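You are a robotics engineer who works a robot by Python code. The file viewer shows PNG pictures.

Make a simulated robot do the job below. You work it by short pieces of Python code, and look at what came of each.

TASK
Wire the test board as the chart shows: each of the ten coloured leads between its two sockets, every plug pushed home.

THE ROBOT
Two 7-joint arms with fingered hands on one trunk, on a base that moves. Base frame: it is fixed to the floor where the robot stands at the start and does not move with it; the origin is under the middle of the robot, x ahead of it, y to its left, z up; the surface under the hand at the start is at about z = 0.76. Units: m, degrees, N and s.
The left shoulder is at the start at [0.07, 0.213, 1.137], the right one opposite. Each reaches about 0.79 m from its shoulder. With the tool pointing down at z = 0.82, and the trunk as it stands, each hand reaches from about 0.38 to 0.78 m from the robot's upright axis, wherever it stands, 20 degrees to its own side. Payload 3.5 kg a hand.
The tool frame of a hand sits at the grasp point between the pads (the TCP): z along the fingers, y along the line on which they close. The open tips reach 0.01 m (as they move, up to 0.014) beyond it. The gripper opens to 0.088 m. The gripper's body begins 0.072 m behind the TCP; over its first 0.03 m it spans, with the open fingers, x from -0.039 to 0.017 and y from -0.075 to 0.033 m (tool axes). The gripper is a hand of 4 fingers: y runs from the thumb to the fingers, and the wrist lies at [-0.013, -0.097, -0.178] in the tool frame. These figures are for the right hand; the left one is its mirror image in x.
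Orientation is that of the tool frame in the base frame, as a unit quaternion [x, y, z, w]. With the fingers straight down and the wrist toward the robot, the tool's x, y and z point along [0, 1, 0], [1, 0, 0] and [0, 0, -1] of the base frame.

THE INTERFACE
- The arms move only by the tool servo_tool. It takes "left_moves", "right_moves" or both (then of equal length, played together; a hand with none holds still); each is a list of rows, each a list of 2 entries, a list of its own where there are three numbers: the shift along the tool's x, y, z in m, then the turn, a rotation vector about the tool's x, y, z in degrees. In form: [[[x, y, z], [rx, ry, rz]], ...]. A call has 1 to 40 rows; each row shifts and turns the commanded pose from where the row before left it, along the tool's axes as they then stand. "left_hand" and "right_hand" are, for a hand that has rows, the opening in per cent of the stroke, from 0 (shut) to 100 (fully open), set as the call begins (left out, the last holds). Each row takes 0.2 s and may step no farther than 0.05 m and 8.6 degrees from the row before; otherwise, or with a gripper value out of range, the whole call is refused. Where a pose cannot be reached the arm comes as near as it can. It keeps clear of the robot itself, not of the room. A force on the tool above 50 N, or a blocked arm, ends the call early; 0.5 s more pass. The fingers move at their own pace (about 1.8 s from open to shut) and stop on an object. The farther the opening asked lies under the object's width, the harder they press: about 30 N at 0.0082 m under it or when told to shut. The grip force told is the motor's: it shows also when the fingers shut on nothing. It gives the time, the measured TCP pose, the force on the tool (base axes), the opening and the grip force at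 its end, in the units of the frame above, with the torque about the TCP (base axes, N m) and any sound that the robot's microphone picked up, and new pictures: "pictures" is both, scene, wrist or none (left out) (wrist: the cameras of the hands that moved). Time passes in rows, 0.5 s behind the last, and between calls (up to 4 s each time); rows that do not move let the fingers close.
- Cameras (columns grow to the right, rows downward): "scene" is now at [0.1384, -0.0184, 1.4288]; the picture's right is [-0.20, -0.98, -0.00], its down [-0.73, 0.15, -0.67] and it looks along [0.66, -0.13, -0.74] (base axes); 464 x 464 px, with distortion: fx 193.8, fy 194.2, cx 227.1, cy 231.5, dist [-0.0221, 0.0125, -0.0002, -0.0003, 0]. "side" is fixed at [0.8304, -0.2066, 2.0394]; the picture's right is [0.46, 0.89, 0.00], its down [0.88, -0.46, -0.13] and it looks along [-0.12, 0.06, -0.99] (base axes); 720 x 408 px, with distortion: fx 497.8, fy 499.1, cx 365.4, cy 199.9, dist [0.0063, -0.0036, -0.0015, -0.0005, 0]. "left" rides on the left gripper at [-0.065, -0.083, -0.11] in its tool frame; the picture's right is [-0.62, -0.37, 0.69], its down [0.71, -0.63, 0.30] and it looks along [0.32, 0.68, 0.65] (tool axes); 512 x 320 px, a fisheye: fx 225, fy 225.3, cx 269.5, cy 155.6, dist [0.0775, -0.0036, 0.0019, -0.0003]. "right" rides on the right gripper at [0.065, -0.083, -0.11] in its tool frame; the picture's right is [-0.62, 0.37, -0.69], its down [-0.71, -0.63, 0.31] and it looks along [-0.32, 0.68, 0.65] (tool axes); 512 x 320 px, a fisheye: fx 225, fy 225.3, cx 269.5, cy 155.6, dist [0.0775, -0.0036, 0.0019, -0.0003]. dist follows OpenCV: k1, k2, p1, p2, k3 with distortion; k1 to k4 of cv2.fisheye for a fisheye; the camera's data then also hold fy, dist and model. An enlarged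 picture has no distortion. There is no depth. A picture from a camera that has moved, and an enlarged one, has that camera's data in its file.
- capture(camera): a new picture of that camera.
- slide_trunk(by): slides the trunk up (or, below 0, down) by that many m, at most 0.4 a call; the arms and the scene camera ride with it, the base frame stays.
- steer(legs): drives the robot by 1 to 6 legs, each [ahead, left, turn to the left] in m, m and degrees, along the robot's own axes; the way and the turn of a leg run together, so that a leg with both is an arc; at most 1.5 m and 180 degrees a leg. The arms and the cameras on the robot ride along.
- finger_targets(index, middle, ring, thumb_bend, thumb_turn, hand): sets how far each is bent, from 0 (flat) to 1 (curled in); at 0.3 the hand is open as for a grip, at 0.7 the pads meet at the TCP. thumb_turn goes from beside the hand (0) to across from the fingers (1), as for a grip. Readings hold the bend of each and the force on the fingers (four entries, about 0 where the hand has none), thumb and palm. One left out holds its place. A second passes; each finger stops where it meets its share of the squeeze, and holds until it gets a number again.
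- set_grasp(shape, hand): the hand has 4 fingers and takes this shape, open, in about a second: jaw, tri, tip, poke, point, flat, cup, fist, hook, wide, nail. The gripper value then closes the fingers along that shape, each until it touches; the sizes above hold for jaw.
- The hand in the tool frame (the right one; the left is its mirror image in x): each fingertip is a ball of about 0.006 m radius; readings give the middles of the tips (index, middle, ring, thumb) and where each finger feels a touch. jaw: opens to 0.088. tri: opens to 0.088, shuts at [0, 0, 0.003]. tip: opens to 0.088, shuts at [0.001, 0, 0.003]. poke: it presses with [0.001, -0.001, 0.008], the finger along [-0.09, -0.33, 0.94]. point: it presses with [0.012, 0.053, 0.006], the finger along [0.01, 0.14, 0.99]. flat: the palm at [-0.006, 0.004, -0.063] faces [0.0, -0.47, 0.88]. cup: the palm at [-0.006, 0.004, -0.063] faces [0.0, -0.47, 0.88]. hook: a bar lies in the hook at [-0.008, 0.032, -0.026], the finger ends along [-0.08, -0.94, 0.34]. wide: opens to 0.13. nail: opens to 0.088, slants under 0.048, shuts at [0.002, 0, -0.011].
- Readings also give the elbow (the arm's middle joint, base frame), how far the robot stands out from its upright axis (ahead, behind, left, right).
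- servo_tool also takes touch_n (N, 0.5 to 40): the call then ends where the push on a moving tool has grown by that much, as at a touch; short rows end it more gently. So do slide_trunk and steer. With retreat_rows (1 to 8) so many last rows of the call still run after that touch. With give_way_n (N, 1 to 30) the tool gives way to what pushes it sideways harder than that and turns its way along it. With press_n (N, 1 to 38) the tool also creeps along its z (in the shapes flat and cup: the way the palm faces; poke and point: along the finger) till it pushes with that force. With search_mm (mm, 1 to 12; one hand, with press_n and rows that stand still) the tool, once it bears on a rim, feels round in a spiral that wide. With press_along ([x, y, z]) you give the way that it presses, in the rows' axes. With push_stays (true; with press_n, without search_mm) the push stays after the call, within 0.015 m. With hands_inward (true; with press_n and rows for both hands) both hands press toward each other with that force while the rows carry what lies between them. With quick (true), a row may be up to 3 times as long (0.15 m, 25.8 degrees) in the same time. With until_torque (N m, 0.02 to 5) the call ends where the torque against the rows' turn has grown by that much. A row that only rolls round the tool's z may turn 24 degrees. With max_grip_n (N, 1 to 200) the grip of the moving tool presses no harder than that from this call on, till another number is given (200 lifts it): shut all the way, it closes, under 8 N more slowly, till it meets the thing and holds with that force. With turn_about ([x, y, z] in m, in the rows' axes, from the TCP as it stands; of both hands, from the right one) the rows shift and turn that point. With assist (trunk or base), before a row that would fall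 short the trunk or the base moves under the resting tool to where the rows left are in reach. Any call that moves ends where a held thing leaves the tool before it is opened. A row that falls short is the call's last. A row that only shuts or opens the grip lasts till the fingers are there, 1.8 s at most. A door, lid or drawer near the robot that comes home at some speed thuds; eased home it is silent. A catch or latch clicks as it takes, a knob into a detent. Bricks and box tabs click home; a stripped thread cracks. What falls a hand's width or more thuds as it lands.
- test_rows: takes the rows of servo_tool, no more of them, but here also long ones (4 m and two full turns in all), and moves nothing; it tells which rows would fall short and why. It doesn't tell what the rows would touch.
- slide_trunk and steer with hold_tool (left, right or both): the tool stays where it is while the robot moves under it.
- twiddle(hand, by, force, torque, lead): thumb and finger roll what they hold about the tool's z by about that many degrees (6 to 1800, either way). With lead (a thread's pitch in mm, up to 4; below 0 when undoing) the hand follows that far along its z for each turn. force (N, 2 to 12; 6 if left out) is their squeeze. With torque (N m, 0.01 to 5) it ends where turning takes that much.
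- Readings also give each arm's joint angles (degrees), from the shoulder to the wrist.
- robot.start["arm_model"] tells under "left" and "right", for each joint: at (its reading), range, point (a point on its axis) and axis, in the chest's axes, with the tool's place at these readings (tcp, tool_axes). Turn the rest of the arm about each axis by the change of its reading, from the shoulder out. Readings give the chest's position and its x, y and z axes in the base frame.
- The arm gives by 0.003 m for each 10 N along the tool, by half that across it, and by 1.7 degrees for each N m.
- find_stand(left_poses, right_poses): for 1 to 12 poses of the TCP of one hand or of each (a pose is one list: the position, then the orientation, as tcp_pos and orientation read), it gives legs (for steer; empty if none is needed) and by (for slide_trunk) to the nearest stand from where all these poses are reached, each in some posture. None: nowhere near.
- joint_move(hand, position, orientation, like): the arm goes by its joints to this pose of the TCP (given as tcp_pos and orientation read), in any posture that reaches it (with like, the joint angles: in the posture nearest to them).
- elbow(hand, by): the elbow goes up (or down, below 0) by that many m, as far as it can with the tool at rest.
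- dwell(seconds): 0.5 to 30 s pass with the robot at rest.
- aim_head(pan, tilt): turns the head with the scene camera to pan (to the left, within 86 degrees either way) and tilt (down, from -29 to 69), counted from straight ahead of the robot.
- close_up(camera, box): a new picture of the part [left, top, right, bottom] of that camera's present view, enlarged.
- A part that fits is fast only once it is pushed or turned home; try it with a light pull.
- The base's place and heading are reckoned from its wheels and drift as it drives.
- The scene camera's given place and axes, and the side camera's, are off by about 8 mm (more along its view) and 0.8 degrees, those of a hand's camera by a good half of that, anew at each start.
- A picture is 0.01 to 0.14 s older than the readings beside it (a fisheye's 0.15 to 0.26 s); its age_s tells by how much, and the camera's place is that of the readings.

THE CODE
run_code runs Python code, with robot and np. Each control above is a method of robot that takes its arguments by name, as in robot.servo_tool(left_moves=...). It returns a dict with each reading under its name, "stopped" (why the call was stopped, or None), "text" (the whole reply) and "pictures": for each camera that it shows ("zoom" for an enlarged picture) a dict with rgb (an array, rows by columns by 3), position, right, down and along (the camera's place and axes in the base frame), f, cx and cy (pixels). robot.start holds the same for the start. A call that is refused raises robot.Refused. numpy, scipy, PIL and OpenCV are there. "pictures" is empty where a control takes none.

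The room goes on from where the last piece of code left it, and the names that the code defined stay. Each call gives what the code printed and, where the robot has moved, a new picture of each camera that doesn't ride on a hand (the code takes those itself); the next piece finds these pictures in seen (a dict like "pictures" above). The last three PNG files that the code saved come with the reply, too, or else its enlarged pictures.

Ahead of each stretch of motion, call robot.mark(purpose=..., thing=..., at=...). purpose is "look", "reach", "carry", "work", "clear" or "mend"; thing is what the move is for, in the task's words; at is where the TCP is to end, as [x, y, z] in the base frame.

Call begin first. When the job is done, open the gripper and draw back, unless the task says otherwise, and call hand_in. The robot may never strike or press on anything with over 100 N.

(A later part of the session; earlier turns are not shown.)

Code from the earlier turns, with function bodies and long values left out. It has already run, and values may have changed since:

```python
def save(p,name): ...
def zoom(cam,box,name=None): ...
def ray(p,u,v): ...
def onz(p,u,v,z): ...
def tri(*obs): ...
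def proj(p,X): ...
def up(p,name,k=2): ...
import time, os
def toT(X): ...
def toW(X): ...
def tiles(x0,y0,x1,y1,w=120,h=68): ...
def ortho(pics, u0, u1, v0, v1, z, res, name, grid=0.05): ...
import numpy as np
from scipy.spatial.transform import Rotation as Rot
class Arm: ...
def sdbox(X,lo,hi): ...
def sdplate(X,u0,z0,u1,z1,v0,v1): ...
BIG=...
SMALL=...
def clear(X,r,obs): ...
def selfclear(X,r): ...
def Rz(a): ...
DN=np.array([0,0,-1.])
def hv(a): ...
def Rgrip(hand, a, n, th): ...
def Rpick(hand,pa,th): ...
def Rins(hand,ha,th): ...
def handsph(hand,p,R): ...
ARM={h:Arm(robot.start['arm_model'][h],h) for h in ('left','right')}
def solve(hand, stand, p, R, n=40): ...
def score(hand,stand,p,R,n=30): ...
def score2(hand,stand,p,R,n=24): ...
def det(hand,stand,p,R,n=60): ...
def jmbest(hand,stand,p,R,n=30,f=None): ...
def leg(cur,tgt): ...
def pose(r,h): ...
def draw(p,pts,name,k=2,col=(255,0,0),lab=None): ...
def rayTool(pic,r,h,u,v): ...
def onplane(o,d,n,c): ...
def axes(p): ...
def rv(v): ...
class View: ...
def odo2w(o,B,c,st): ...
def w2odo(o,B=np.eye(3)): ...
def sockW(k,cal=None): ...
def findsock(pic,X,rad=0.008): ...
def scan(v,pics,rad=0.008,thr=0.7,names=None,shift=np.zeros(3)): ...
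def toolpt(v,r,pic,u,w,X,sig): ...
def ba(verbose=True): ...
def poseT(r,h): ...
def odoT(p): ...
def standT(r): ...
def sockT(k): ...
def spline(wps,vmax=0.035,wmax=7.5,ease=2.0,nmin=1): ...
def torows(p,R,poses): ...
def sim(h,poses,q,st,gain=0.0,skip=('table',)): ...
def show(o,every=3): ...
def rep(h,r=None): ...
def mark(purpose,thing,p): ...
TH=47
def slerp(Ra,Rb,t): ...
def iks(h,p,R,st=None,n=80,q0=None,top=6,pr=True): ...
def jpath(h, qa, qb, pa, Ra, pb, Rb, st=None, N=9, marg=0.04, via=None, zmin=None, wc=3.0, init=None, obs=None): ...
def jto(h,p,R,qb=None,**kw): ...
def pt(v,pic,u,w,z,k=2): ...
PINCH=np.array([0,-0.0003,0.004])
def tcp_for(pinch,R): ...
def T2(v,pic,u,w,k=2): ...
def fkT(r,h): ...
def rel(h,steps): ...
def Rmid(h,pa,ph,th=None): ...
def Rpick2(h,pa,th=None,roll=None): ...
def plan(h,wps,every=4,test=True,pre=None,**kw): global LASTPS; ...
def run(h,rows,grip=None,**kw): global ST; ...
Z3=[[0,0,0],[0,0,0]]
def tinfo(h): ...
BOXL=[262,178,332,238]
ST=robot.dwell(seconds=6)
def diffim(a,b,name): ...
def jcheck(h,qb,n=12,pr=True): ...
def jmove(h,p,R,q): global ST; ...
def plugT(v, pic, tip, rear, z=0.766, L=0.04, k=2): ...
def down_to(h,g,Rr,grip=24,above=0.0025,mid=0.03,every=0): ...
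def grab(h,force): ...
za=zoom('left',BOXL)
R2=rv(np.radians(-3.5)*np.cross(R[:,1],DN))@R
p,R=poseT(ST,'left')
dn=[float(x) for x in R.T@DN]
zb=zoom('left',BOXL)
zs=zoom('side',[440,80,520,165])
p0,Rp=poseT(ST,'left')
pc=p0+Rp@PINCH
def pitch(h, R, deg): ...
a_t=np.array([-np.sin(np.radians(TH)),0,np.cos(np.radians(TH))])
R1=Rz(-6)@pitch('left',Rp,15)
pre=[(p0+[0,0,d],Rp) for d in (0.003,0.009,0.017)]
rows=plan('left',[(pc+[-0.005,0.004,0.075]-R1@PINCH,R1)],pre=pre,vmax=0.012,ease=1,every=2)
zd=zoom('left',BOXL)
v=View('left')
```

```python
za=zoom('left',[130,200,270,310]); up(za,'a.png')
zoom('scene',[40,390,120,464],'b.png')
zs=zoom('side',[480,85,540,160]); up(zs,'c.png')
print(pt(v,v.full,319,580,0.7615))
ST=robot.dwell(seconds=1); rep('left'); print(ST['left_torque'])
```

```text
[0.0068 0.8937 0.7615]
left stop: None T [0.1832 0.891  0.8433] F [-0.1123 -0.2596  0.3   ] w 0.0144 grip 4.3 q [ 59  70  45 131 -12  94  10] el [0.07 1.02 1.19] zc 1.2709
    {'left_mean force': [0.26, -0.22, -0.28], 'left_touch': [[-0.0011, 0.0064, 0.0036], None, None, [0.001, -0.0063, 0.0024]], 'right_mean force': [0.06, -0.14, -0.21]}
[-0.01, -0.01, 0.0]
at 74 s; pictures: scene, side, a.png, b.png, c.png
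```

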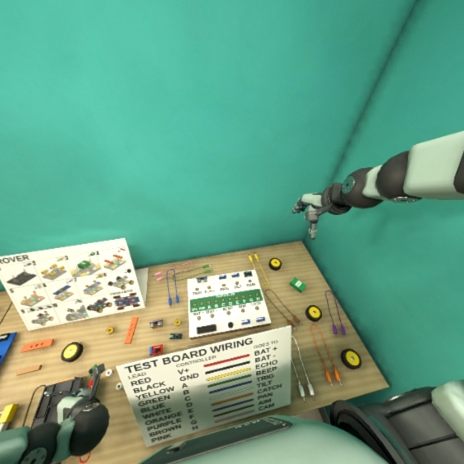

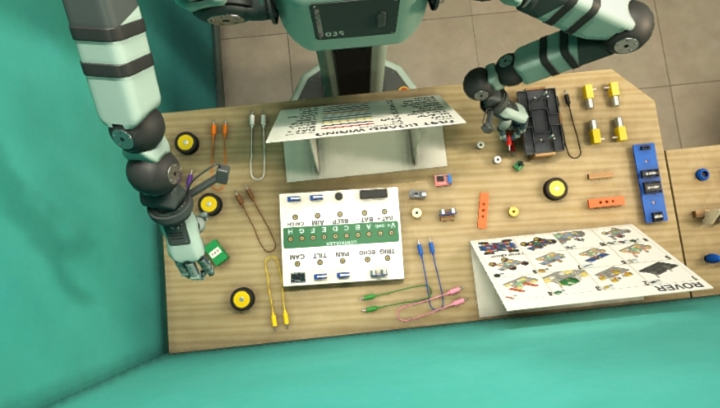

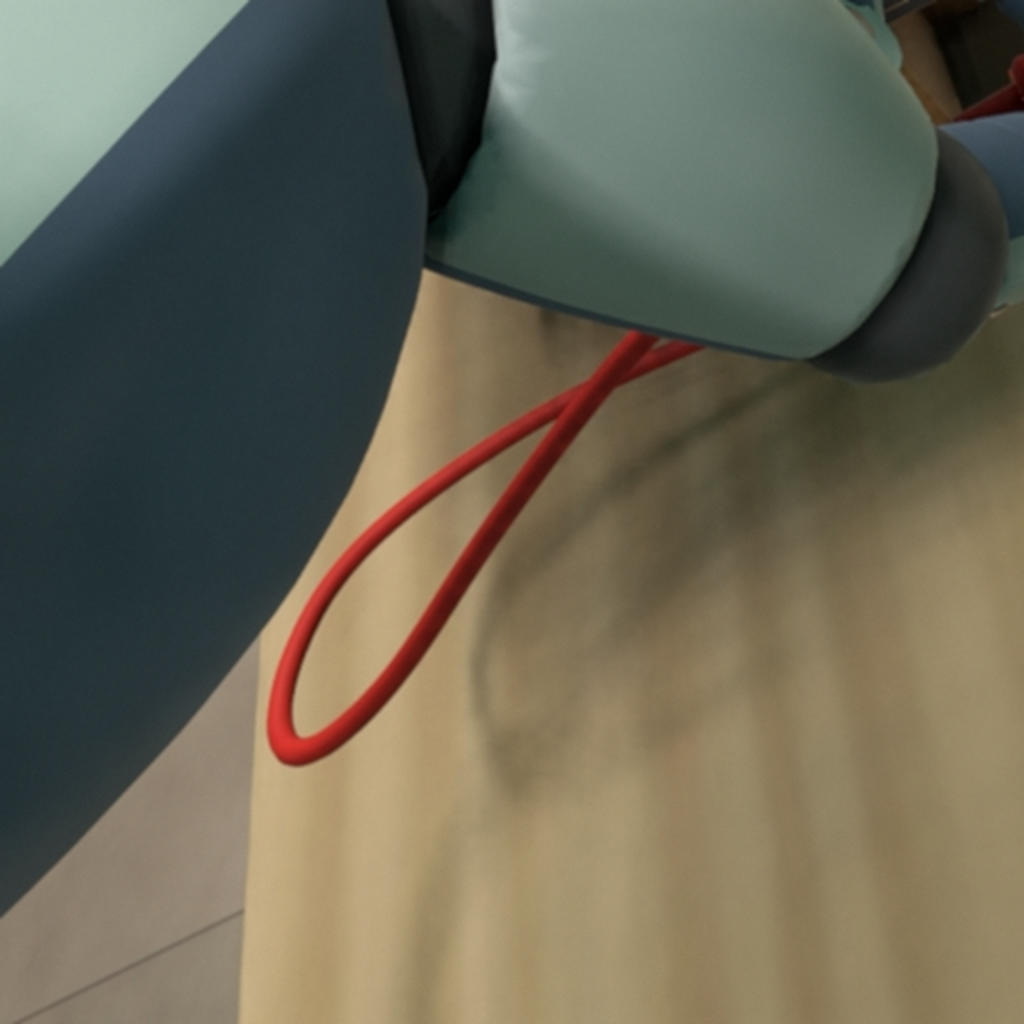

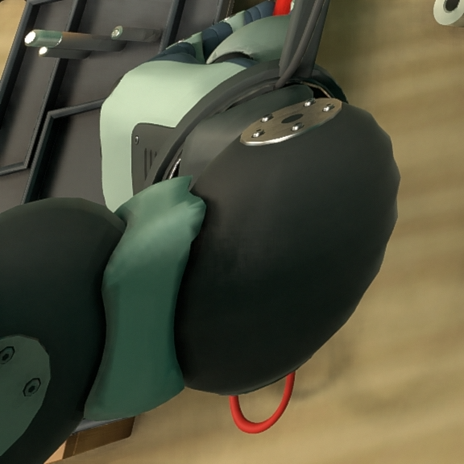

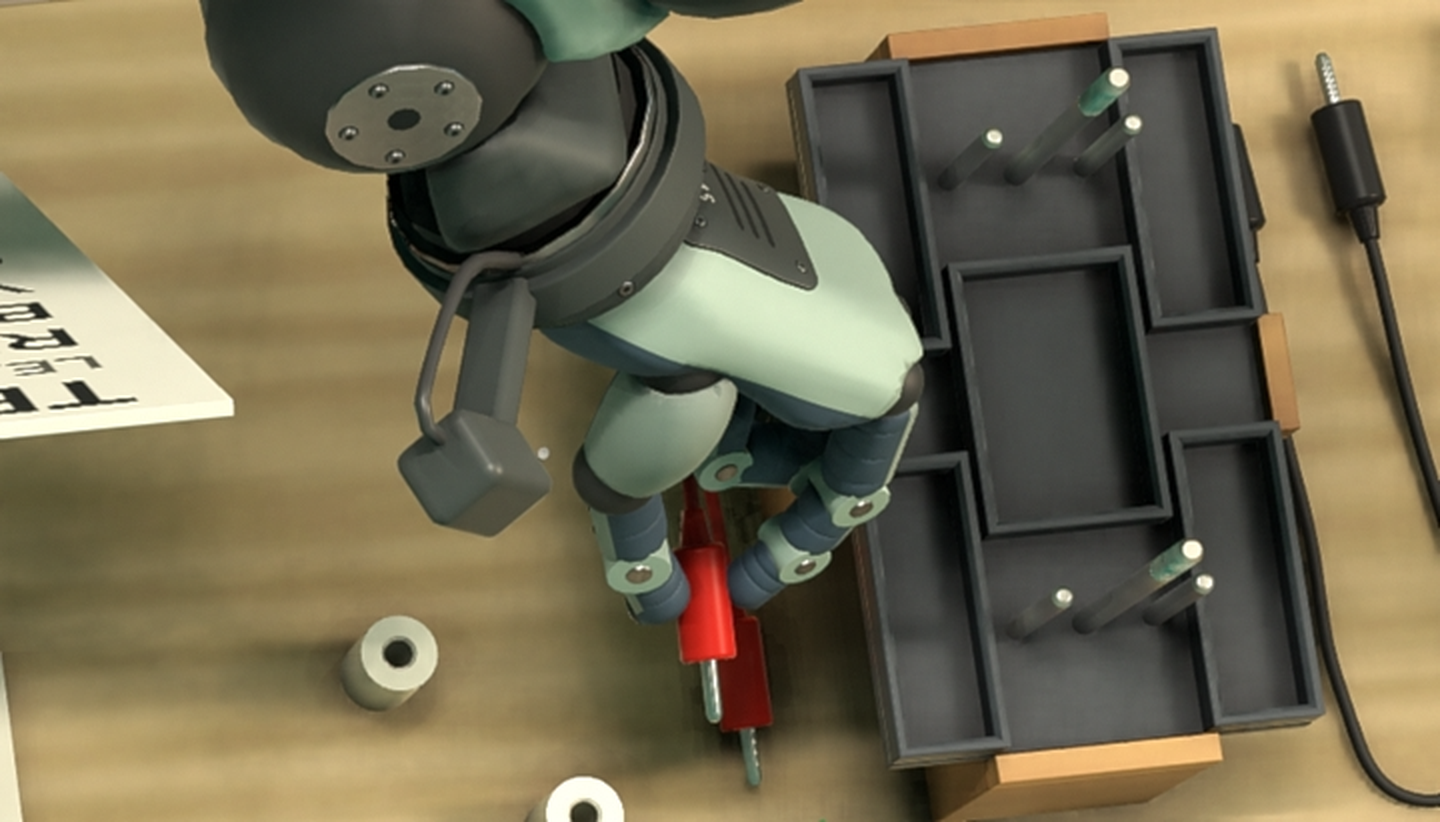

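```python
vs=View('scene'); zq=zoom('scene',[40,390,120,464])
print('loop end',toT(tri((v.fix(za),290/2,755/2),(vs.fix(zq),250,428))[0]))
run('left',[Z3]*4,grip=2,max_grip_n=14); tinfo('left'); print(ST['text'][-500:])
ze=zoom('left',BOXL); diffim(zd,ze,'a.png')
```

```text
loop end [0.0417 0.8812 0.8052]
left stop: None T [0.1832 0.8909 0.8433] F [-0.7632 -0.5173  0.1   ] w 0.0081 grip 7.6 q [ 59  70  45 131 -12  94  10] el [0.07 1.02 1.19] zc 1.2709
    {'left_mean force': [-0.25, 0.03, 0.08], 'left_touch': [[-0.0002, 0.0068, 0.0041], None, None, [0.0001, -0.0058, 0.003]], 'right_mean force': [0.08, 0.15, -0.13], "left joints allow a turn about the tool's z of": [60.0, 0.0]}
  pinch [0.1851 0.8906 0.8398] ff [5.2, 0.0, 0.0, 0.0, 5.6, 0.0] tips [-0.0017, 0.0084, 0.0033] [-0.0012, -0.0105, 0.0018] touch [[-0.0002, 0.0068, 0.0041], None, None, [0.0001, -0.0058, 0.003]] depth [0.0037, None, None, 0.0025]
.0494, 0.0002], [0.0001, -0.0499, 0.0009]]
right_joint angles: [167.8, 14.4, -10.7, 122.9, 1.2, -6.4, -17.9]
right_elbow: [0.3765, -0.3129, 1.5442]
left joints allow a turn about the tool's z of: [60.0, 0.0]
trunk travel left (down, up): [-0.835, 0.005]
robot x, y, heading: [0.338, 0.0109, -21.7]
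stands out: [0.542, 0.265, 0.557, 0.351]
chest position: [0.3379, 0.0149, 1.2709]
chest axes: [[0.9288, -0.3705, -0.0019], [0.3705, 0.9288, -0.0005], [0.002, -0.0002, 1.0]]
head pan, tilt: [-11.6, 47.8]
at 76 s; pictures: scene, side, a.png
```

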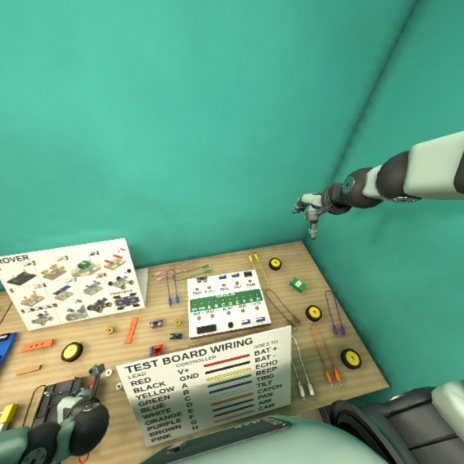

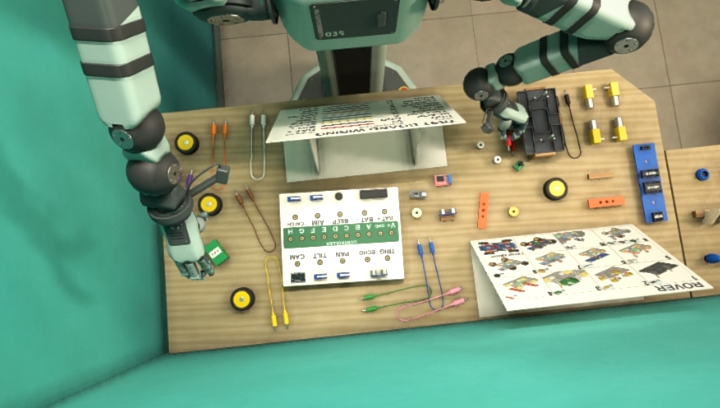

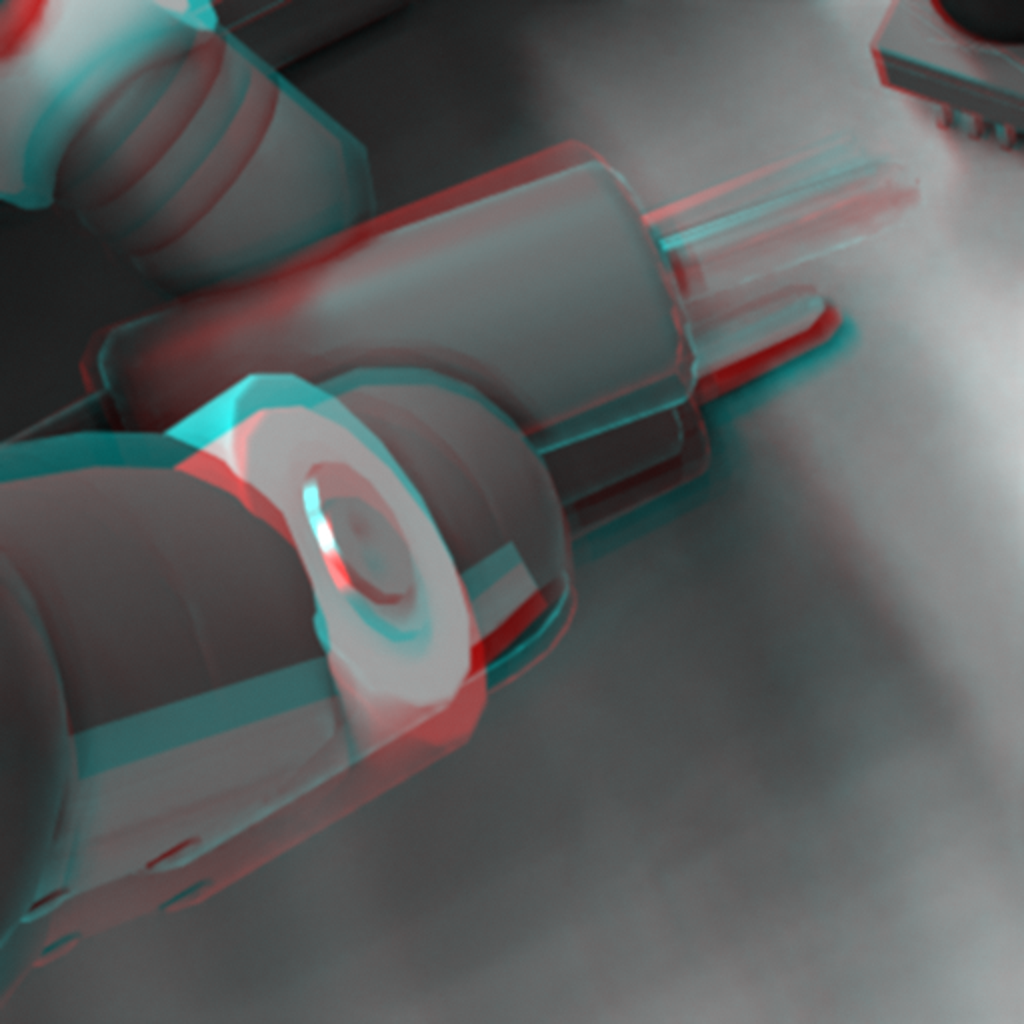

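```python
src6=r'''
from scipy.optimize import minimize
# lead as a chain of ball joints whose rest shape is the U; frame: origin at boot end of the held plug, x along its pin, +y toward the twin
def ushape(n=22,Lleg=0.127,R=0.0165,gap=0.030):
    t=np.linspace(0,1,200); a=np.stack([-(Lleg-0.008)*t,-(R-gap/2)*t**3,0*t],1); th=np.linspace(0,np.pi,100)[1:]
    b=np.stack([-(Lleg-0.008)-R*1.15*np.sin(th),gap/2-R*np.cos(th),0*th],1); c=a[::-1][1:].copy(); c[:,1]=gap-c[:,1]
    P=np.vstack([a,b,c]); s=np.r_[0,np.cumsum(np.linalg.norm(np.diff(P,axis=0),axis=1))]
    return np.stack([np.interp(np.linspace(0,s[-1],n+1),s,P[:,i]) for i in range(3)],1),s[-1]
def Jl(v):
    t=np.linalg.norm(v,axis=1)[:,None,None]+1e-9; K=np.zeros((len(v),3,3)); K[:,0,1]=-v[:,2];K[:,0,2]=v[:,1];K[:,1,2]=-v[:,0]; K-=K.transpose(0,2,1)
    return np.eye(3)+(1-np.cos(t))/t**2*K+(t-np.sin(t))/t**3*K@K
class Lead:
    def __init__(s,k,m,n=22):
        s.k=k; s.m=m; s.n=n; P,s.L=ushape(n); s.seg=np.vstack([np.diff(P,axis=0),[[0.049,0,0]]]); s.l=s.L/n; s.x=np.zeros((n+1,3)); s.anchor=None
    def shape(s,x,p,R):
        E=Rot.from_rotvec(x).as_matrix(); Rs=np.empty((s.n+2,3,3)); Rs[0]=R
        for i in range(s.n+1): Rs[i+1]=Rs[i]@E[i]
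        J=p+np.vstack([[0,0,0],np.cumsum(np.einsum('nij,nj->ni',Rs[1:],s.seg),0)]); return J,Rs
    def solve(s,p,R,floor,goal=None,stick=None):
        n=s.n; kj=np.full(n+1,s.k/s.l); kj[[0,-1]]*=2
        def f(xf):
            x=xf.reshape(-1,3); J,Rs=s.shape(x,p,R); d=Rs[-1][:,0]
            pts=np.vstack([J[1:n+1],J[n]+np.outer([0.009,0.022,0.035,0.049],d)]); own=np.r_[np.arange(n),[n]*4]
            w=np.r_[np.full(n-1,s.l),s.l/2,0,s.m,0,0]; rad=np.r_[np.full(n,0.0015),0.006,0.006,0.006,0.002]
            pen=np.maximum(floor(pts)+rad-pts[:,2],0); E=0.5*(kj*(x**2).sum(1)).sum()+(w*pts[:,2]).sum()+0.5*400*(pen**2).sum()
            G=np.zeros_like(pts); G[:,2]=w-400*pen
            if goal is not None:
                for i,q in ((n,goal[0]),(n+3,goal[1])): e=pts[i]-q; E+=150*e@e; G[i]+=300*e
            if stick is not None:
                e=(pts[n+1]-stick)*[1,1,0]; r=np.sqrt(e@e+4e-6); E+=s.mu*r; G[n+1]+=s.mu*e/r
            F=np.zeros((n+1,3)); M=np.zeros((n+1,3)); np.add.at(F,own,G); np.add.at(M,own,np.cross(pts,G))
            F=np.cumsum(F[::-1],0)[::-1]; M=np.cumsum(M[::-1],0)[::-1]-np.cross(J[:n+1],F)
            g=np.einsum('nji,nj->ni',Rs[:-1]@Jl(x),M)+kj[:,None]*x; s.pts=pts; s.J=J; s.M=-(M[0]+np.cross(0.02*-R[:,0],F[0])); s.F=-F[0]
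            return E*100,g.ravel()*100
        r=minimize(f,s.x.ravel(),jac=True,method='L-BFGS-B',options=dict(maxiter=800,ftol=1e-13,gtol=1e-5)); s.x=r.x.reshape(-1,3); f(r.x); return s
def plugframe(pinch,a,side):
    # side: direction toward the twin in the rest shape
    y=side-a*(side@a); y/=np.linalg.norm(y); return pinch-0.020*a,np.stack([a,y,np.cross(a,y)],1)
flat=lambda P:np.full(len(P),0.76)
'''
open('rod.py','w').write(src6); exec(src6)
p,R=poseT(ST,'left'); pc=p+R@PINCH; a=pitch('left',R,-2)@a_t
pb,Rb=plugframe(pc,a,R[:,1]); print(ushape()[1],a)
t=time.time()
for k in (1e-3,2e-3,4e-3,8e-3):
    for m in (0.2,0.5,1.2):
        Ld=Lead(k,m).solve(pb,Rb,flat); i=Ld.J[:,0].argmin(); print(k,m,'loop end',Ld.J[i],'plug2',Ld.pts[-3],'tip z %.3f'%Ld.pts[-1][2],'M/w',Ld.M,'F/w %.2f'%Ld.F[2])
print(time.time()-t)
```

```text
0.29382351491090364 [ 0.9736  0.0461 -0.2237]
0.001 0.2 loop end [0.0427 0.8843 0.7824] plug2 [0.1927 0.9445 0.766 ] tip z 0.765 M/w [-0.0024 -0.0268 -0.    ] F/w -0.30
0.001 0.5 loop end [0.0431 0.8839 0.7816] plug2 [0.1927 0.9452 0.7656] tip z 0.765 M/w [-0.0024 -0.0271 -0.    ] F/w -0.30
0.001 1.2 loop end [0.0432 0.8837 0.7814] plug2 [0.1927 0.9453 0.765 ] tip z 0.764 M/w [-0.0024 -0.0272 -0.    ] F/w -0.30
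0.002 0.2 loop end [0.0291 0.8946 0.8202] plug2 [0.1801 0.9231 0.7699] tip z 0.762 M/w [-0.004  -0.0311 -0.    ] F/w -0.34
0.002 0.5 loop end [0.0301 0.8932 0.8147] plug2 [0.1819 0.925  0.7683] tip z 0.762 M/w [-0.0045 -0.0338 -0.    ] F/w -0.36
0.002 1.2 loop end [0.0323 0.8904 0.8059] plug2 [0.1843 0.9288 0.7655] tip z 0.762 M/w [-0.0051 -0.0384 -0.    ] F/w -0.41
0.004 0.2 loop end [0.0273 0.899  0.8511] plug2 [0.1683 0.917  0.7754] tip z 0.762 M/w [-0.0054 -0.0321 -0.    ] F/w -0.38
0.004 0.5 loop end [0.027  0.8983 0.8438] plug2 [0.1707 0.9175 0.773 ] tip z 0.761 M/w [-0.0067 -0.0387 -0.    ] F/w -0.44
0.004 1.2 loop end [0.0274 0.8963 0.8316] plug2 [0.1746 0.9193 0.7692] tip z 0.761 M/w [-0.0087 -0.0498 -0.    ] F/w -0.54
0.008 0.2 loop end [0.0294 0.8999 0.8682] plug2 [0.1617 0.9162 0.7784] tip z 0.762 M/w [-0.0077 -0.0327 -0.    ] F/w -0.47
0.008 0.5 loop end [0.0287 0.8999 0.8645] plug2 [0.1628 0.916  0.777 ] tip z 0.761 M/w [-0.009  -0.0392 -0.    ] F/w -0.52
0.008 1.2 loop end [0.0276 0.8995 0.8557] plug2 [0.1654 0.9158 0.7737] tip z 0.760 M/w [-0.0121 -0.0548 -0.    ] F/w -0.66
0.8788020610809326
at 76 s; pictures: none, as the robot has not moved
```

```python
def leadsim(Ld,pinch,pa,ph,side=1,floor=flat,**kw):
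    c,s=np.cos(np.radians(ph)),np.sin(np.radians(ph)); a=c*hv(pa)+s*DN; y=hv(pa+90*side)
    pb,Rb=plugframe(np.array(pinch),a,y); Ld.solve(pb,Rb,floor,**kw); d=Ld.pts[-1]-Ld.pts[-3]; d/=np.linalg.norm(d)
    return 'M(axis,pinch,n)',np.round(Rb.T@Ld.M,3),'F %.2f'%Ld.F[2],'plug2',np.round(Ld.pts[-3],3),'dir',np.round(d,2),'low %.3f top %.3f'%(Ld.pts[:,2].min(),Ld.pts[:,2].max()),'ext u %.2f'%Ld.pts[:,0].min()
for k,m in ((1.7e-3,1.2),(1.5e-3,0.5)):
  for ph in (-45,0,45,90):
    Ld=Lead(k,m); print('k',k,'m',m,'pitch',ph)
    for z in (0.8,0.84,0.89,0.95,1.02,1.1):
        o=leadsim(Ld,[0.185,0.891,z],3,ph*min(1,(z-0.76)/0.13))
        if z>0.85: print('  ',z,*o)
```

```text
k 0.0017 m 1.2 pitch -45
   0.89 M(axis,pinch,n) [-0.004 -0.015  0.004] F -0.32 plug2 [0.212 0.969 0.765] dir [ 0.84  0.55 -0.02] low 0.761 top 0.866 ext u 0.08
   0.95 M(axis,pinch,n) [-0.005 -0.024  0.005] F -0.48 plug2 [0.189 0.981 0.767] dir [ 0.61  0.77 -0.19] low 0.761 top 0.926 ext u 0.10
   1.02 M(axis,pinch,n) [-0.005 -0.031  0.005] F -0.63 plug2 [0.164 0.957 0.777] dir [ 0.38  0.69 -0.62] low 0.760 top 0.996 ext u 0.11
   1.1 M(axis,pinch,n) [-0.002 -0.059  0.002] F -1.49 plug2 [0.145 0.894 0.794] dir [ 0.    0.04 -1.  ] low 0.767 top 1.075 ext u 0.14
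k 0.0017 m 1.2 pitch 0
   0.89 M(axis,pinch,n) [-0.007 -0.04   0.   ] F -0.46 plug2 [0.182 0.946 0.766] dir [ 0.91  0.38 -0.17] low 0.762 top 0.888 ext u 0.04
   0.95 M(axis,pinch,n) [-0.008 -0.05   0.   ] F -0.60 plug2 [0.162 0.945 0.772] dir [ 0.75  0.48 -0.45] low 0.760 top 0.948 ext u 0.05
   1.02 M(axis,pinch,n) [-0.008 -0.06   0.   ] F -0.75 plug2 [0.12  0.917 0.785] dir [ 0.27  0.25 -0.93] low 0.760 top 1.018 ext u 0.06
   1.1 M(axis,pinch,n) [-0.004 -0.099  0.   ] F -1.49 plug2 [0.118 0.893 0.823] dir [ 0.01  0.04 -1.  ] low 0.796 top 1.096 ext u 0.11
k 0.0017 m 1.2 pitch 45
   0.89 M(axis,pinch,n) [-0.009 -0.054 -0.009] F -0.59 plug2 [0.161 0.921 0.774] dir [ 0.85  0.1  -0.51] low 0.760 top 0.916 ext u 0.04
   0.95 M(axis,pinch,n) [-0.01  -0.063 -0.01 ] F -0.71 plug2 [0.122 0.916 0.784] dir [ 0.43  0.1  -0.9 ] low 0.760 top 0.974 ext u 0.04
   1.02 M(axis,pinch,n) [-0.007 -0.103 -0.007] F -1.32 plug2 [0.107 0.898 0.789] dir [ 0.03  0.05 -1.  ] low 0.762 top 1.040 ext u 0.08
   1.1 M(axis,pinch,n) [-0.006 -0.112 -0.006] F -1.49 plug2 [0.109 0.895 0.862] dir [ 0.02  0.03 -1.  ] low 0.835 top 1.120 ext u 0.09
k 0.0017 m 1.2 pitch 90
   0.89 M(axis,pinch,n) [-0.    0.   -0.05] F -0.70 plug2 [0.182 0.94  0.785] dir [ 0.02 -0.39 -0.92] low 0.760 top 0.950 ext u 0.18
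   0.95 M(axis,pinch,n) [-0.     0.    -0.073] F -1.04 plug2 [0.181 0.958 0.788] dir [ 0.01 -0.11 -0.99] low 0.761 top 0.995 ext u 0.18
   1.02 M(axis,pinch,n) [-0.     0.    -0.095] F -1.49 plug2 [0.182 0.954 0.823] dir [ 0.   -0.04 -1.  ] low 0.796 top 1.059 ext u 0.18
   1.1 M(axis,pinch,n) [-0.     0.    -0.095] F -1.49 plug2 [0.182 0.954 0.903] dir [ 0.   -0.04 -1.  ] low 0.876 top 1.139 ext u 0.18
k 0.0015 m 0.5 pitch -45
   0.89 M(axis,pinch,n) [-0.003 -0.014  0.003] F -0.29 plug2 [0.213 0.969 0.766] dir [ 0.84  0.55 -0.02] low 0.761 top 0.866 ext u 0.08
   0.95 M(axis,pinch,n) [-0.004 -0.02   0.004] F -0.40 plug2 [0.193 0.977 0.769] dir [ 0.65  0.7  -0.29] low 0.761 top 0.926 ext u 0.09
   1.02 M(axis,pinch,n) [-0.004 -0.023  0.004] F -0.48 plug2 [0.166 0.951 0.781] dir [ 0.4   0.54 -0.74] low 0.761 top 0.996 ext u 0.10
   1.1 M(axis,pinch,n) [-0.003 -0.036  0.003] F -0.79 plug2 [0.141 0.905 0.811] dir [ 0.04  0.14 -0.99] low 0.784 top 1.075 ext u 0.12
k 0.0015 m 0.5 pitch 0
   0.89 M(axis,pinch,n) [-0.006 -0.033  0.   ] F -0.38 plug2 [0.182 0.941 0.769] dir [ 0.9   0.32 -0.28] low 0.762 top 0.889 ext u 0.04
   0.95 M(axis,pinch,n) [-0.006 -0.037  0.   ] F -0.45 plug2 [0.157 0.933 0.779] dir [ 0.7   0.3  -0.65] low 0.761 top 0.948 ext u 0.04
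   1.02 M(axis,pinch,n) [-0.007 -0.051  0.   ] F -0.63 plug2 [0.114 0.912 0.788] dir [ 0.2   0.16 -0.97] low 0.762 top 1.018 ext u 0.06
   1.1 M(axis,pinch,n) [-0.006 -0.061  0.   ] F -0.79 plug2 [0.11  0.904 0.849] dir [ 0.09  0.11 -0.99] low 0.822 top 1.097 ext u 0.08
k 0.0015 m 0.5 pitch 45
   0.89 M(axis,pinch,n) [-0.007 -0.039 -0.007] F -0.45 plug2 [0.145 0.914 0.782] dir [ 0.65 -0.01 -0.76] low 0.761 top 0.920 ext u 0.04
   0.95 M(axis,pinch,n) [-0.008 -0.052 -0.008] F -0.60 plug2 [0.11  0.913 0.787] dir [ 0.27  0.04 -0.96] low 0.762 top 0.975 ext u 0.04
   1.02 M(axis,pinch,n) [-0.008 -0.067 -0.008] F -0.79 plug2 [0.102 0.908 0.822] dir [ 0.12  0.06 -0.99] low 0.796 top 1.042 ext u 0.05
   1.1 M(axis,pinch,n) [-0.008 -0.067 -0.008] F -0.79 plug2 [0.102 0.908 0.902] dir [ 0.12  0.06 -0.99] low 0.876 top 1.122 ext u 0.05
k 0.0015 m 0.5 pitch 90
   0.89 M(axis,pinch,n) [-0.     0.    -0.042] F -0.60 plug2 [0.182 0.952 0.788] dir [ 0.01 -0.23 -0.97] low 0.762 top 0.955 ext u 0.18
   0.95 M(axis,pinch,n) [-0.     0.    -0.056] F -0.79 plug2 [0.181 0.959 0.808] dir [ 0.01 -0.12 -0.99] low 0.781 top 1.000 ext u 0.18
   1.02 M(axis,pinch,n) [-0.     0.    -0.056] F -0.79 plug2 [0.181 0.959 0.878] dir [ 0.01 -0.12 -0.99] low 0.851 top 1.070 ext u 0.18
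   1.1 M(axis,pinch,n) [-0.     0.    -0.056] F -0.79 plug2 [0.181 0.959 0.958] dir [ 0.01 -0.12 -0.99] low 0.931 top 1.150 ext u 0.18
at 76 s; pictures: none, as the robot has not moved
```

```python
def toolP(h,pinch,R): return (np.array(pinch,float)-R@PINCH,R)
p,R=poseT(ST,'left')
for dyaw in (0,-15):
    W=[toolP('left',[0.19,0.897,0.875],Rmid('left',0+dyaw*0.5,45)),toolP('left',[0.195,0.897,0.91],Rmid('left',-2+dyaw,72)),toolP('left',[0.20,0.893,0.95],Rmid('left',-3+dyaw,90))]
    rows=plan('left',W,every=3,vmax=0.02,wmax=6,ease=2)
```

```text
0 [0.184 0.891 0.845] [ 56  72  48 131 -17  93   3] err 0.000 arm 0.033 chart hand 0.033 chart self 0.10 el [0.07 1.01 1.19]
 3 [0.187 0.896 0.863] [ 36  71  72 132 -60 102 -58] err 0.000 arm 0.023 chart hand 0.023 chart self 0.12 el [0.05 1.01 1.17]
 6 [0.191 0.897 0.883] [-31  49 145 131 -14 113 -77] err 0.201 arm 0.019 chart hand 0.025 chart self 0.05 el [-0.1   0.95  1.08]
 7 [0.192 0.897 0.889] [-18  67 145 139 -42 113 -83] err 0.043 arm 0.041 chart hand 0.033 chart self 0.13 el [-0.03  1.01  1.14]
 8 [0.194 0.897 0.896] [-14  63 145 131 -44 113 -94] err 0.043 arm 0.038 chart hand 0.044 chart self 0.15 el [-0.02  1.    1.12]
 9 [0.195 0.897 0.903] [-14  63 145 131 -45 113 -97] err 0.059 arm 0.041 chart hand 0.056 chart self 0.15 el [-0.02  1.    1.12]
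10 [0.196 0.897 0.911] [ -13   63  145  129  -44  113 -102] err 0.074 arm 0.043 chart hand 0.066 chart self 0.15 el [-0.02  1.    1.12]
11 [0.198 0.897 0.92 ] [ -13   64  145  130  -46  113 -106] err 0.091 arm 0.048 chart hand 0.073 chassis self 0.15 el [-0.02  1.    1.13]
12 [0.2   0.896 0.93 ] [ -31   55  145  130  -24  113 -105] err 0.223 arm 0.020 chart hand 0.080 chassis self 0.08 el [-0.09  0.97  1.1 ]
13 [0.201 0.895 0.941] [ -20   72  145  139  -53  113 -113] err 0.129 arm 0.062 chart hand 0.089 chassis self 0.15 el [-0.03  1.02  1.16]
14 [0.203 0.894 0.95 ] [ -16   71  145  135  -45  113 -108] err 0.136 arm 0.055 chart hand 0.095 chart self 0.16 el [-0.02  1.02  1.16]
15 [0.203 0.893 0.953] [ -15   70  145  133  -49  113 -116] err 0.139 arm 0.061 chart hand 0.097 chart self 0.16 el [-0.02  1.01  1.15]
gain 0.0 arm 0.019 chart @6 hand 0.019 chart @4 maxerr 0.223 end q [ -15   70  145  133  -49  113 -116]
gain 0.02 arm 0.019 chart @4 hand 0.019 chart @4 maxerr 0.139 end q [ -14   69  145  133  -48  113 -116]
16 rows: left hand would fall short: row 7, 8, 9, 10, 11, 12, 13, 14, 15, 16 (row 7: joint 6 at its end (1 is at the shoulder); short by 0.006 m and 5.0 degrees; another posture of the arm reaches the last pose; with assist the robot looks for a place from which the rows are in reach)
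 0 [0.184 0.891 0.845] [ 57  72  48 131 -15  93   4] err 0.000 arm 0.034 chart hand 0.034 chart self 0.10 el [0.07 1.01 1.19]
 3 [0.187 0.895 0.861] [ 37  73  69 133 -55  97 -54] err 0.000 arm 0.029 chart hand 0.029 chart self 0.12 el [0.05 1.02 1.18]
 6 [0.19  0.897 0.88 ] [ 37  70  79 131 -68 113 -87] err 0.000 arm 0.023 chart hand 0.023 chart self 0.14 el [0.06 1.01 1.17]
 7 [0.192 0.897 0.886] [-13  63 145 134 -35 113 -87] err 0.008 arm 0.027 chart hand 0.024 chart self 0.14 el [-0.02  1.    1.12]
 8 [0.193 0.897 0.891] [-12  62 145 132 -37 113 -94] err 0.014 arm 0.030 chart hand 0.027 chart self 0.14 el [-0.02  1.    1.12]
 9 [0.194 0.897 0.897] [-30  51 145 132 -13 113 -94] err 0.201 arm 0.017 chart hand 0.031 chart self 0.06 el [-0.09  0.96  1.09]
10 [0.195 0.897 0.904] [ -24   58  145  132  -27  113 -103] err 0.128 arm 0.010 chart hand 0.036 chart self 0.10 el [-0.06  0.98  1.1 ]
11 [0.197 0.897 0.912] [ -13   66  145  134  -39  113 -107] err 0.052 arm 0.042 chart hand 0.043 chart self 0.15 el [-0.02  1.01  1.14]
12 [0.198 0.896 0.92 ] [ -31   55  145  132  -16  113 -106] err 0.210 arm 0.022 chart hand 0.051 chart self 0.07 el [-0.08  0.97  1.1 ]
13 [0.2   0.895 0.931] [ -17   72  145  140  -42  113 -112] err 0.088 arm 0.055 chart hand 0.057 chart self 0.14 el [-0.02  1.02  1.16]
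14 [0.201 0.894 0.941] [ -13   69  145  134  -34  113 -111] err 0.097 arm 0.042 chart hand 0.062 chart self 0.15 el [-0.02  1.01  1.15]
15 [0.202 0.893 0.95 ] [ -29   59  145  133  -14  113 -112] err 0.210 arm 0.021 chart hand 0.067 chart self 0.08 el [-0.07  0.99  1.11]
16 [0.203 0.892 0.953] [ -16   73  145  139  -43  113 -120] err 0.115 arm 0.058 chart hand 0.068 chart self 0.15 el [-0.02  1.02  1.17]
gain 0.0 arm 0.010 chart @10 hand 0.023 chart @6 maxerr 0.210 end q [ -16   73  145  139  -43  113 -120]
gain 0.02 arm 0.020 chart @15 hand 0.023 chart @6 maxerr 0.175 end q [ -13   72  145  136  -47  113 -126]
17 rows: left hand would fall short: row 9, 10, 11, 12, 13, 14, 15, 16 (row 9: joint 6 at its end (1 is at the shoulder); short by 0.005 m and 5.0 degrees; another posture of the arm reaches the last pose; with assist the robot looks for a place from which the rows are in reach)
at 76 s; pictures: scene, side
```

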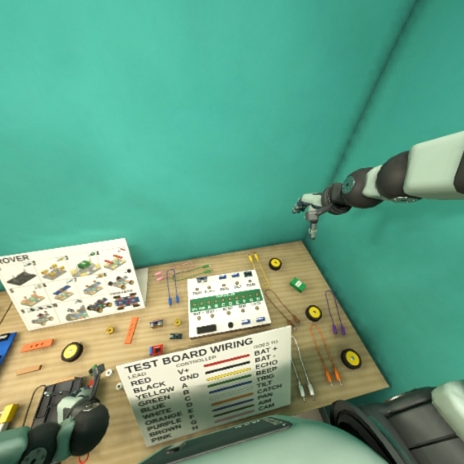

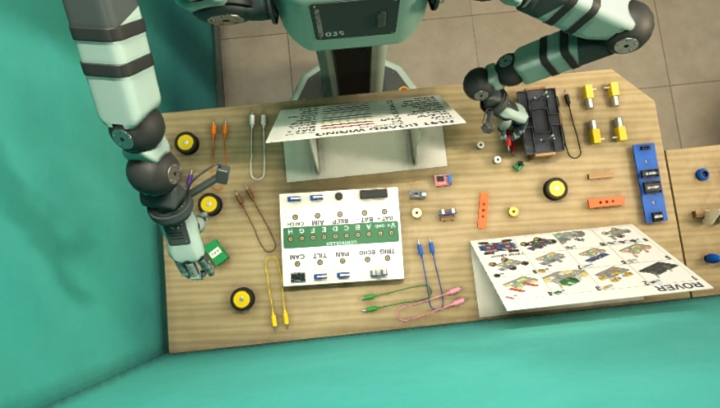

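```python
def jline(h,qa,qb,n=10,st=None):
    st=st or standT(ST); a=ARM[h]; Rs=Rz(st[2]); c=np.array([st[0],st[1],st[3]]); t=np.linspace(0,1,n+1)[:,None]
    Q=np.radians(np.array(qa)*(1-t)+np.array(qb)*t); p,R,P,A=a.fk(Q); return [(p[i]@Rs.T+c,Rs@R[i]) for i in range(n+1)]
AT={'left':np.array([-np.sin(np.radians(TH)),0,np.cos(np.radians(TH))]),'right':np.array([np.sin(np.radians(TH)),0,np.cos(np.radians(TH))])}
def leadpath(h,ps,side=1,Ld=None,floor=flat,every=1):
    Ld=Ld or Lead(1.7e-3,1.2)
    for i,(p,R) in enumerate(ps):
        a=R@AT[h]; pb,Rb=plugframe(p+R@PINCH,a,side*R[:,1]); Ld.solve(pb,Rb,floor)
        if i%every==0 or i==len(ps)-1: print('%2d'%i,np.round(p,3),'pitch %3.0f ytilt %3.0f'%(np.degrees(np.arcsin(-a[2])),np.degrees(np.arcsin(R[2,1]))),'M',np.round(Rb.T@Ld.M,3),'plug2',np.round(Ld.pts[-3],3),'low %.3f'%Ld.pts[:,2].min())
    return Ld
for pe,pa_,ph in (([0.20,0.893,0.93],-3,60),([0.21,0.90,0.98],0,90),([0.24,0.90,1.0],-20,90)):
    pe_,Re=toolP('left',pe,Rmid('left',pa_,ph)); print(pe,pa_,ph)
    qs=iks('left',pe_,Re,top=3,q0=[110,20,-20,130,0,20,50])
    jcheck('left',qs[0]); leadpath('left',jline('left',ST['left_joint angles'],qs[0]),every=2)
```

```text
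[0.2, 0.893, 0.93] -3 60
  ik [118   6   3 129  44  -2  81] jm 15 cl 0.069 chart self 0.07 [0.26 0.77 1.39]
  ik [114  27  21 127  70   3  77] jm 14 cl 0.069 chart self 0.11 [0.24 0.86 1.35]
  ik [116 -15 -16 130  16  -4  87] jm 8 cl 0.069 chart self 0.02 [0.26 0.67 1.37]
joint line: arm -0.023 chart hand -0.036 chart self 0.066 path [[0.18, 0.89, 0.85], [0.21, 0.75, 0.82], [0.19, 0.7, 0.82], [0.17, 0.77, 0.84], [0.2, 0.89, 0.93]]
 0 [0.184 0.889 0.845] pitch  15 ytilt  -2 M [-0.006 -0.036 -0.003] plug2 [0.186 0.929 0.765] low 0.762
 2 [0.215 0.771 0.826] pitch  12 ytilt -22 M [-0.004 -0.028 -0.012] plug2 [0.234 0.796 0.765] low 0.764
 4 [0.2   0.704 0.822] pitch  15 ytilt -35 M [-0.003 -0.024 -0.019] plug2 [0.221 0.716 0.765] low 0.764
 6 [0.174 0.714 0.824] pitch  28 ytilt -38 M [-0.003 -0.024 -0.026] plug2 [0.191 0.72  0.765] low 0.763
 8 [0.174 0.791 0.851] pitch  47 ytilt -25 M [-0.005 -0.032 -0.033] plug2 [0.179 0.805 0.769] low 0.761
10 [0.201 0.893 0.934] pitch  60 ytilt  -0 M [-0.009 -0.059 -0.016] plug2 [0.143 0.925 0.785] low 0.760
[0.21, 0.9, 0.98] 0 90
  ik [115   4   3 106  59 -39  46] jm 25 cl 0.146 chart self 0.06 [0.27 0.76 1.37]
  ik [114 -16 -19 109  23 -46  60] jm 7 cl 0.146 chart self 0.03 [0.26 0.67 1.36]
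joint line: arm -0.016 chart hand -0.015 chart self 0.062 path [[0.18, 0.89, 0.85], [0.2, 0.75, 0.79], [0.17, 0.74, 0.78], [0.17, 0.83, 0.84], [0.21, 0.9, 0.98]]
 0 [0.184 0.889 0.845] pitch  15 ytilt  -2 M [-0.006 -0.036 -0.003] plug2 [0.186 0.929 0.765] low 0.762
 2 [0.209 0.772 0.8  ] pitch  17 ytilt -21 M [-0.003 -0.025 -0.011] plug2 [0.23  0.792 0.765] low 0.765
 4 [0.181 0.724 0.78 ] pitch  24 ytilt -35 M [-0.002 -0.018 -0.016] plug2 [0.202 0.728 0.765] low 0.761
 6 [0.159 0.766 0.791] pitch  40 ytilt -40 M [-0.002 -0.016 -0.027] plug2 [0.169 0.76  0.765] low 0.764
 8 [0.176 0.849 0.86 ] pitch  63 ytilt -26 M [-0.001 -0.01  -0.049] plug2 [0.176 0.862 0.772] low 0.760
10 [0.213 0.9   0.983] pitch  90 ytilt   0 M [-0.     0.    -0.091] plug2 [0.21  0.964 0.789] low 0.762
[0.24, 0.9, 1.0] -20 90
  ik [119  -1   7 111  63 -27  39] jm 21 cl 0.140 chart self 0.05 [0.26 0.73 1.39]
  ik [119 -17  -9 114  37 -33  46] jm 6 cl 0.140 chart self 0.02 [0.25 0.66 1.38]
joint line: arm -0.031 chart hand -0.030 chart self 0.049 path [[0.18, 0.89, 0.85], [0.22, 0.74, 0.8], [0.19, 0.72, 0.79], [0.2, 0.81, 0.85], [0.24, 0.9, 1.0]]
 0 [0.184 0.889 0.845] pitch  15 ytilt  -2 M [-0.006 -0.036 -0.003] plug2 [0.186 0.929 0.765] low 0.762
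 2 [0.217 0.765 0.809] pitch  16 ytilt -19 M [-0.004 -0.027 -0.011] plug2 [0.239 0.786 0.765] low 0.764
 4 [0.198 0.711 0.794] pitch  23 ytilt -31 M [-0.003 -0.022 -0.016] plug2 [0.22  0.715 0.765] low 0.765
 6 [0.183 0.75  0.805] pitch  39 ytilt -35 M [-0.003 -0.022 -0.027] plug2 [0.195 0.745 0.765] low 0.763
 8 [0.206 0.837 0.872] pitch  62 ytilt -25 M [-0.002 -0.018 -0.048] plug2 [0.212 0.855 0.774] low 0.760
code62:10: RuntimeWarning: invalid value encountered in arcsin
  if i%every==0 or i==len(ps)-1: print('%2d'%i,np.round(p,3),'pitch %3.0f ytilt %3.0f'%(np.degrees(np.arcsin(-a[2])),np.degrees(np.arcsin(R[2,1]))),'M',np.round(Rb.T@Ld.M,3),'plug2',np.round(Ld.pts[-3],3),'low %.3f'%Ld.pts[:,2].min())
10 [0.243 0.899 1.003] pitch nan ytilt   0 M [ 0.    -0.    -0.095] plug2 [0.262 0.959 0.803] low 0.776
at 76 s; pictures: none, as the robot has not moved
```

```python
def swivel(h,q,st=None,step=0.06,n=60):
    st=st or standT(ST); a=ARM[h]; Rs=Rz(st[2]); c=np.array([st[0],st[1],st[3]]); q0=np.radians(np.array(q,float))[None]; p,R,P,A=a.fk(q0); out=[]
    for sg in (-1,1):
        qq=q0.copy(); prev=None; L=[]
        for i in range(n):
            pp,RR,P,A=a.fk(qq); nv=np.linalg.svd(a.jac(pp,P,A)[0])[2][-1]
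            nv=nv*sg*np.sign(nv[2]) if prev is None else nv*np.sign(nv@prev); prev=nv
            qq,e=a.ik(p[0],R[0],qq+step*nv,it=10,margin=0.03)
            if e[0]>5e-4 or (qq<=a.lo+0.031).any() or (qq>=a.hi-0.031).any(): break
            L.append(qq[0].copy())
        out=L[::-1]+[q0[0]] if sg<0 else out+L
    Q=np.array(out); P=a.fk(Q)[2]; X,r=a.armsph(P); cl,w=clear(X@Rs.T+c,r,{**BIG,**SMALL}); return np.degrees(Q),P[:,3]@Rs.T+c,cl,w
Q,E,cl,w=swivel('left',ST['left_joint angles'])
p,R=poseT(ST,'left')
W=[toolP('left',[0.19,0.897,0.875],Rmid('left',0,45)),toolP('left',[0.195,0.897,0.91],Rmid('left',-2,72)),toolP('left',[0.20,0.893,0.95],Rmid('left',-3,90))]
ps=spline([(p,R)]+W,vmax=0.02,wmax=6)
for i in range(0,len(Q),5):
    o=sim('left',ps,Q[i],standT(ST),0.0); dev=max(np.linalg.norm(x[0]-p) for x in jline('left',ST['left_joint angles'],Q[i]))
    print(np.round(Q[i]).astype(int),np.round(E[i],3),'cl %.3f'%cl[i],'line dev %.3f'%dev,'-> err %.3f cl %.3f'%(max(x['e'] for x in o),min(x['cl'] for x in o)),np.round(o[-1]['q']).astype(int))
```

```text
[ 73  37  -1 128 -81  99 -12] [0.206 0.918 1.175] cl 0.033 line dev 0.035 -> err 0.223 cl 0.019 [ -15   70  145  133  -49  113 -116]
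[ 74  45   5 129 -68  97  -9] [0.184 0.947 1.185] cl 0.033 line dev 0.026 -> err 0.223 cl 0.019 [ -15   70  145  133  -49  113 -116]
[ 74  52  12 130 -54  96  -5] [0.16  0.97  1.192] cl 0.033 line dev 0.018 -> err 0.223 cl 0.019 [ -15   70  145  133  -49  113 -116]
[ 72  58  19 130 -41  95   0] [0.136 0.987 1.196] cl 0.033 line dev 0.010 -> err 0.223 cl 0.019 [ -15   70  145  133  -49  113 -116]
[ 69  64  28 131 -29  94   4] [0.112 1.    1.196] cl 0.033 line dev 0.005 -> err 0.223 cl 0.019 [ -15   70  145  133  -49  113 -116]
[ 63  68  38 131 -18  94   8] [0.091 1.009 1.194] cl 0.033 line dev 0.003 -> err 0.223 cl 0.019 [ -15   70  145  133  -49  113 -116]
[ 56  71  50 131  -9  93  11] [0.073 1.014 1.19 ] cl 0.033 line dev 0.003 -> err 0.223 cl 0.019 [ -15   70  145  133  -49  113 -116]
[ 47  73  62 131  -1  93  14] [0.059 1.017 1.186] cl 0.033 line dev 0.004 -> err 0.223 cl 0.019 [ -15   70  145  133  -49  113 -116]
[ 37  74  74 131   6  93  16] [0.047 1.018 1.181] cl 0.033 line dev 0.007 -> err 0.223 cl 0.019 [ -15   70  145  133  -49  113 -116]
[ 27  75  87 131  12  93  18] [0.035 1.019 1.176] cl 0.033 line dev 0.011 -> err 0.223 cl 0.019 [ -15   70  145  133  -49  113 -116]
[ 17  74  99 131  18  94  20] [0.025 1.018 1.17 ] cl 0.033 line dev 0.017 -> err 0.223 cl 0.019 [ -15   70  145  133  -49  113 -116]
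[  7  73 111 131  24  94  23] [0.013 1.017 1.163] cl 0.033 line dev 0.023 -> err 0.223 cl 0.019 [ -15   70  145  133  -49  113 -116]
[ -2  72 124 131  32  94  25] [0.001 1.014 1.154] cl 0.033 line dev 0.032 -> err 0.223 cl 0.019 [ -15   70  145  133  -49  113 -116]
[-10  69 135 130  40  95  28] [-0.013  1.009  1.143] cl 0.033 line dev 0.043 -> err 0.223 cl 0.019 [ -15   70  145  133  -49  113 -116]
at 76 s; pictures: none, as the robot has not moved
```

```python
pe_,Re=toolP('left',[0.215,0.90,0.98],Rmid('left',0,90))
qb=iks('left',pe_,Re,top=1,q0=[110,20,-20,130,0,20,50])[0]
W,Q=jto('left',pe_,Re,qb,level=1.0,via=[(3,np.array([0.2,0.895,0.875])),(6,np.array([0.205,0.9,0.92]))],marg=0.03); print(np.round(Q))
rows=plan('left',W,every=2,vmax=0.02,wmax=6,ease=2)
Ld=leadpath('left',LASTPS,every=2)
```

```text
ik [114   6   6 104  64 -39  44] jm 20 cl 0.150 chart self 0.07 [0.27 0.77 1.36]
jpath cost 0.73 arm 0.033 hand 0.033 self 0.076 end q [113  10  11 103  71 -36  42]
[[ 59.  70.  45. 131. -12.  94.  10.]
 [ 74.  71.  35. 131.  10.  86.  19.]
 [ 88.  69.  27. 132.  31.  78.  28.]
 [100.  63.  21. 133.  48.  67.  36.]
 [107.  53.  19. 132.  59.  52.  43.]
 [110.  42.  20. 130.  65.  34.  48.]
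 [113.  32.  20. 127.  69.  15.  51.]
 [114.  23.  19. 121.  70.  -3.  50.]
 [114.  16.  16. 112.  70. -20.  47.]
 [113.  10.  11. 103.  71. -36.  42.]]
 0 [0.184 0.891 0.843] [ 60  71  44 131 -10  92  10] err 0.000 arm 0.036 chart hand 0.036 chart self 0.10 el [0.08 1.01 1.2 ]
 2 [0.19  0.895 0.844] [ 72  71  35 131   7  87  17] err 0.000 arm 0.048 chart hand 0.037 chassis self 0.12 el [0.09 1.01 1.21]
 4 [0.197 0.897 0.849] [ 88  68  23 131  22  79  23] err 0.000 arm 0.061 chart hand 0.041 chassis self 0.13 el [0.11 1.01 1.24]
 6 [0.202 0.898 0.861] [ 97  72  23 133  34  71  18] err 0.000 arm 0.070 chart hand 0.039 chassis self 0.15 el [0.09 1.02 1.26]
 8 [0.209 0.903 0.873] [ 91  70  43 132  68  59  34] err 0.000 arm 0.067 chart hand 0.041 chassis self 0.16 el [0.11 1.01 1.25]
10 [0.21  0.906 0.888] [ 95  61  45 130  82  44  43] err 0.000 arm 0.063 chart hand 0.052 chassis self 0.17 el [0.15 0.99 1.26]
12 [0.209 0.905 0.907] [104  48  35 128  82  27  47] err 0.000 arm 0.064 chart hand 0.064 chart self 0.15 el [0.2  0.95 1.3 ]
14 [0.208 0.904 0.926] [107  38  32 124  82  12  49] err 0.000 arm 0.073 chart hand 0.072 chart self 0.13 el [0.23 0.91 1.32]
16 [0.21  0.906 0.945] [109  30  29 117  82  -3  47] err 0.000 arm 0.093 chart hand 0.084 chart self 0.12 el [0.24 0.88 1.33]
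18 [0.214 0.905 0.963] [110  23  25 109  82 -17  43] err 0.000 arm 0.120 chart hand 0.103 chart self 0.10 el [0.26 0.85 1.34]
20 [0.217 0.901 0.98 ] [110  18  21 102  82 -29  39] err 0.000 arm 0.146 chart hand 0.120 chassis self 0.09 el [0.26 0.82 1.34]
21 [0.218 0.9   0.983] [110  17  20 101  82 -31  38] err 0.000 arm 0.150 chart hand 0.122 chassis self 0.09 el [0.26 0.82 1.34]
gain 0.0 arm 0.036 chart @0 hand 0.036 chart @0 maxerr 0.000 end q [110  17  20 101  82 -31  38]
gain 0.02 arm 0.036 chart @0 hand 0.036 chart @0 maxerr 0.000 end q [112  11  12 102  72 -35  41]
22 rows: every row is in reach
 0 [0.184 0.891 0.843] pitch  15 ytilt  -1 M [-0.006 -0.036 -0.003] plug2 [0.188 0.932 0.765] low 0.762
 2 [0.19  0.895 0.844] pitch  18 ytilt  -0 M [-0.006 -0.038 -0.002] plug2 [0.198 0.933 0.765] low 0.762
 4 [0.197 0.897 0.849] pitch  24 ytilt  -1 M [-0.007 -0.041 -0.003] plug2 [0.209 0.932 0.766] low 0.762
 6 [0.202 0.898 0.861] pitch  30 ytilt  -2 M [-0.007 -0.045 -0.006] plug2 [0.214 0.93  0.767] low 0.761
 8 [0.209 0.903 0.873] pitch  39 ytilt  -5 M [-0.008 -0.048 -0.012] plug2 [0.217 0.933 0.77 ] low 0.760
10 [0.21  0.906 0.888] pitch  49 ytilt  -7 M [-0.008 -0.05  -0.019] plug2 [0.209 0.938 0.773] low 0.760
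12 [0.209 0.905 0.907] pitch  59 ytilt  -8 M [-0.007 -0.049 -0.026] plug2 [0.193 0.947 0.78 ] low 0.760
14 [0.208 0.904 0.926] pitch  69 ytilt  -7 M [-0.007 -0.048 -0.035] plug2 [0.178 0.961 0.785] low 0.760
16 [0.21  0.906 0.945] pitch  77 ytilt  -4 M [-0.007 -0.05  -0.047] plug2 [0.175 0.968 0.787] low 0.760
18 [0.214 0.905 0.963] pitch  84 ytilt  -2 M [-0.005 -0.045 -0.064] plug2 [0.182 0.968 0.788] low 0.761
20 [0.217 0.901 0.98 ] pitch  89 ytilt  -0 M [-0.001 -0.012 -0.088] plug2 [0.208 0.965 0.789] low 0.762
21 [0.218 0.9   0.983] pitch  90 ytilt   0 M [-0.    -0.    -0.091] plug2 [0.215 0.964 0.789] low 0.762
at 76 s; pictures: scene, side
```

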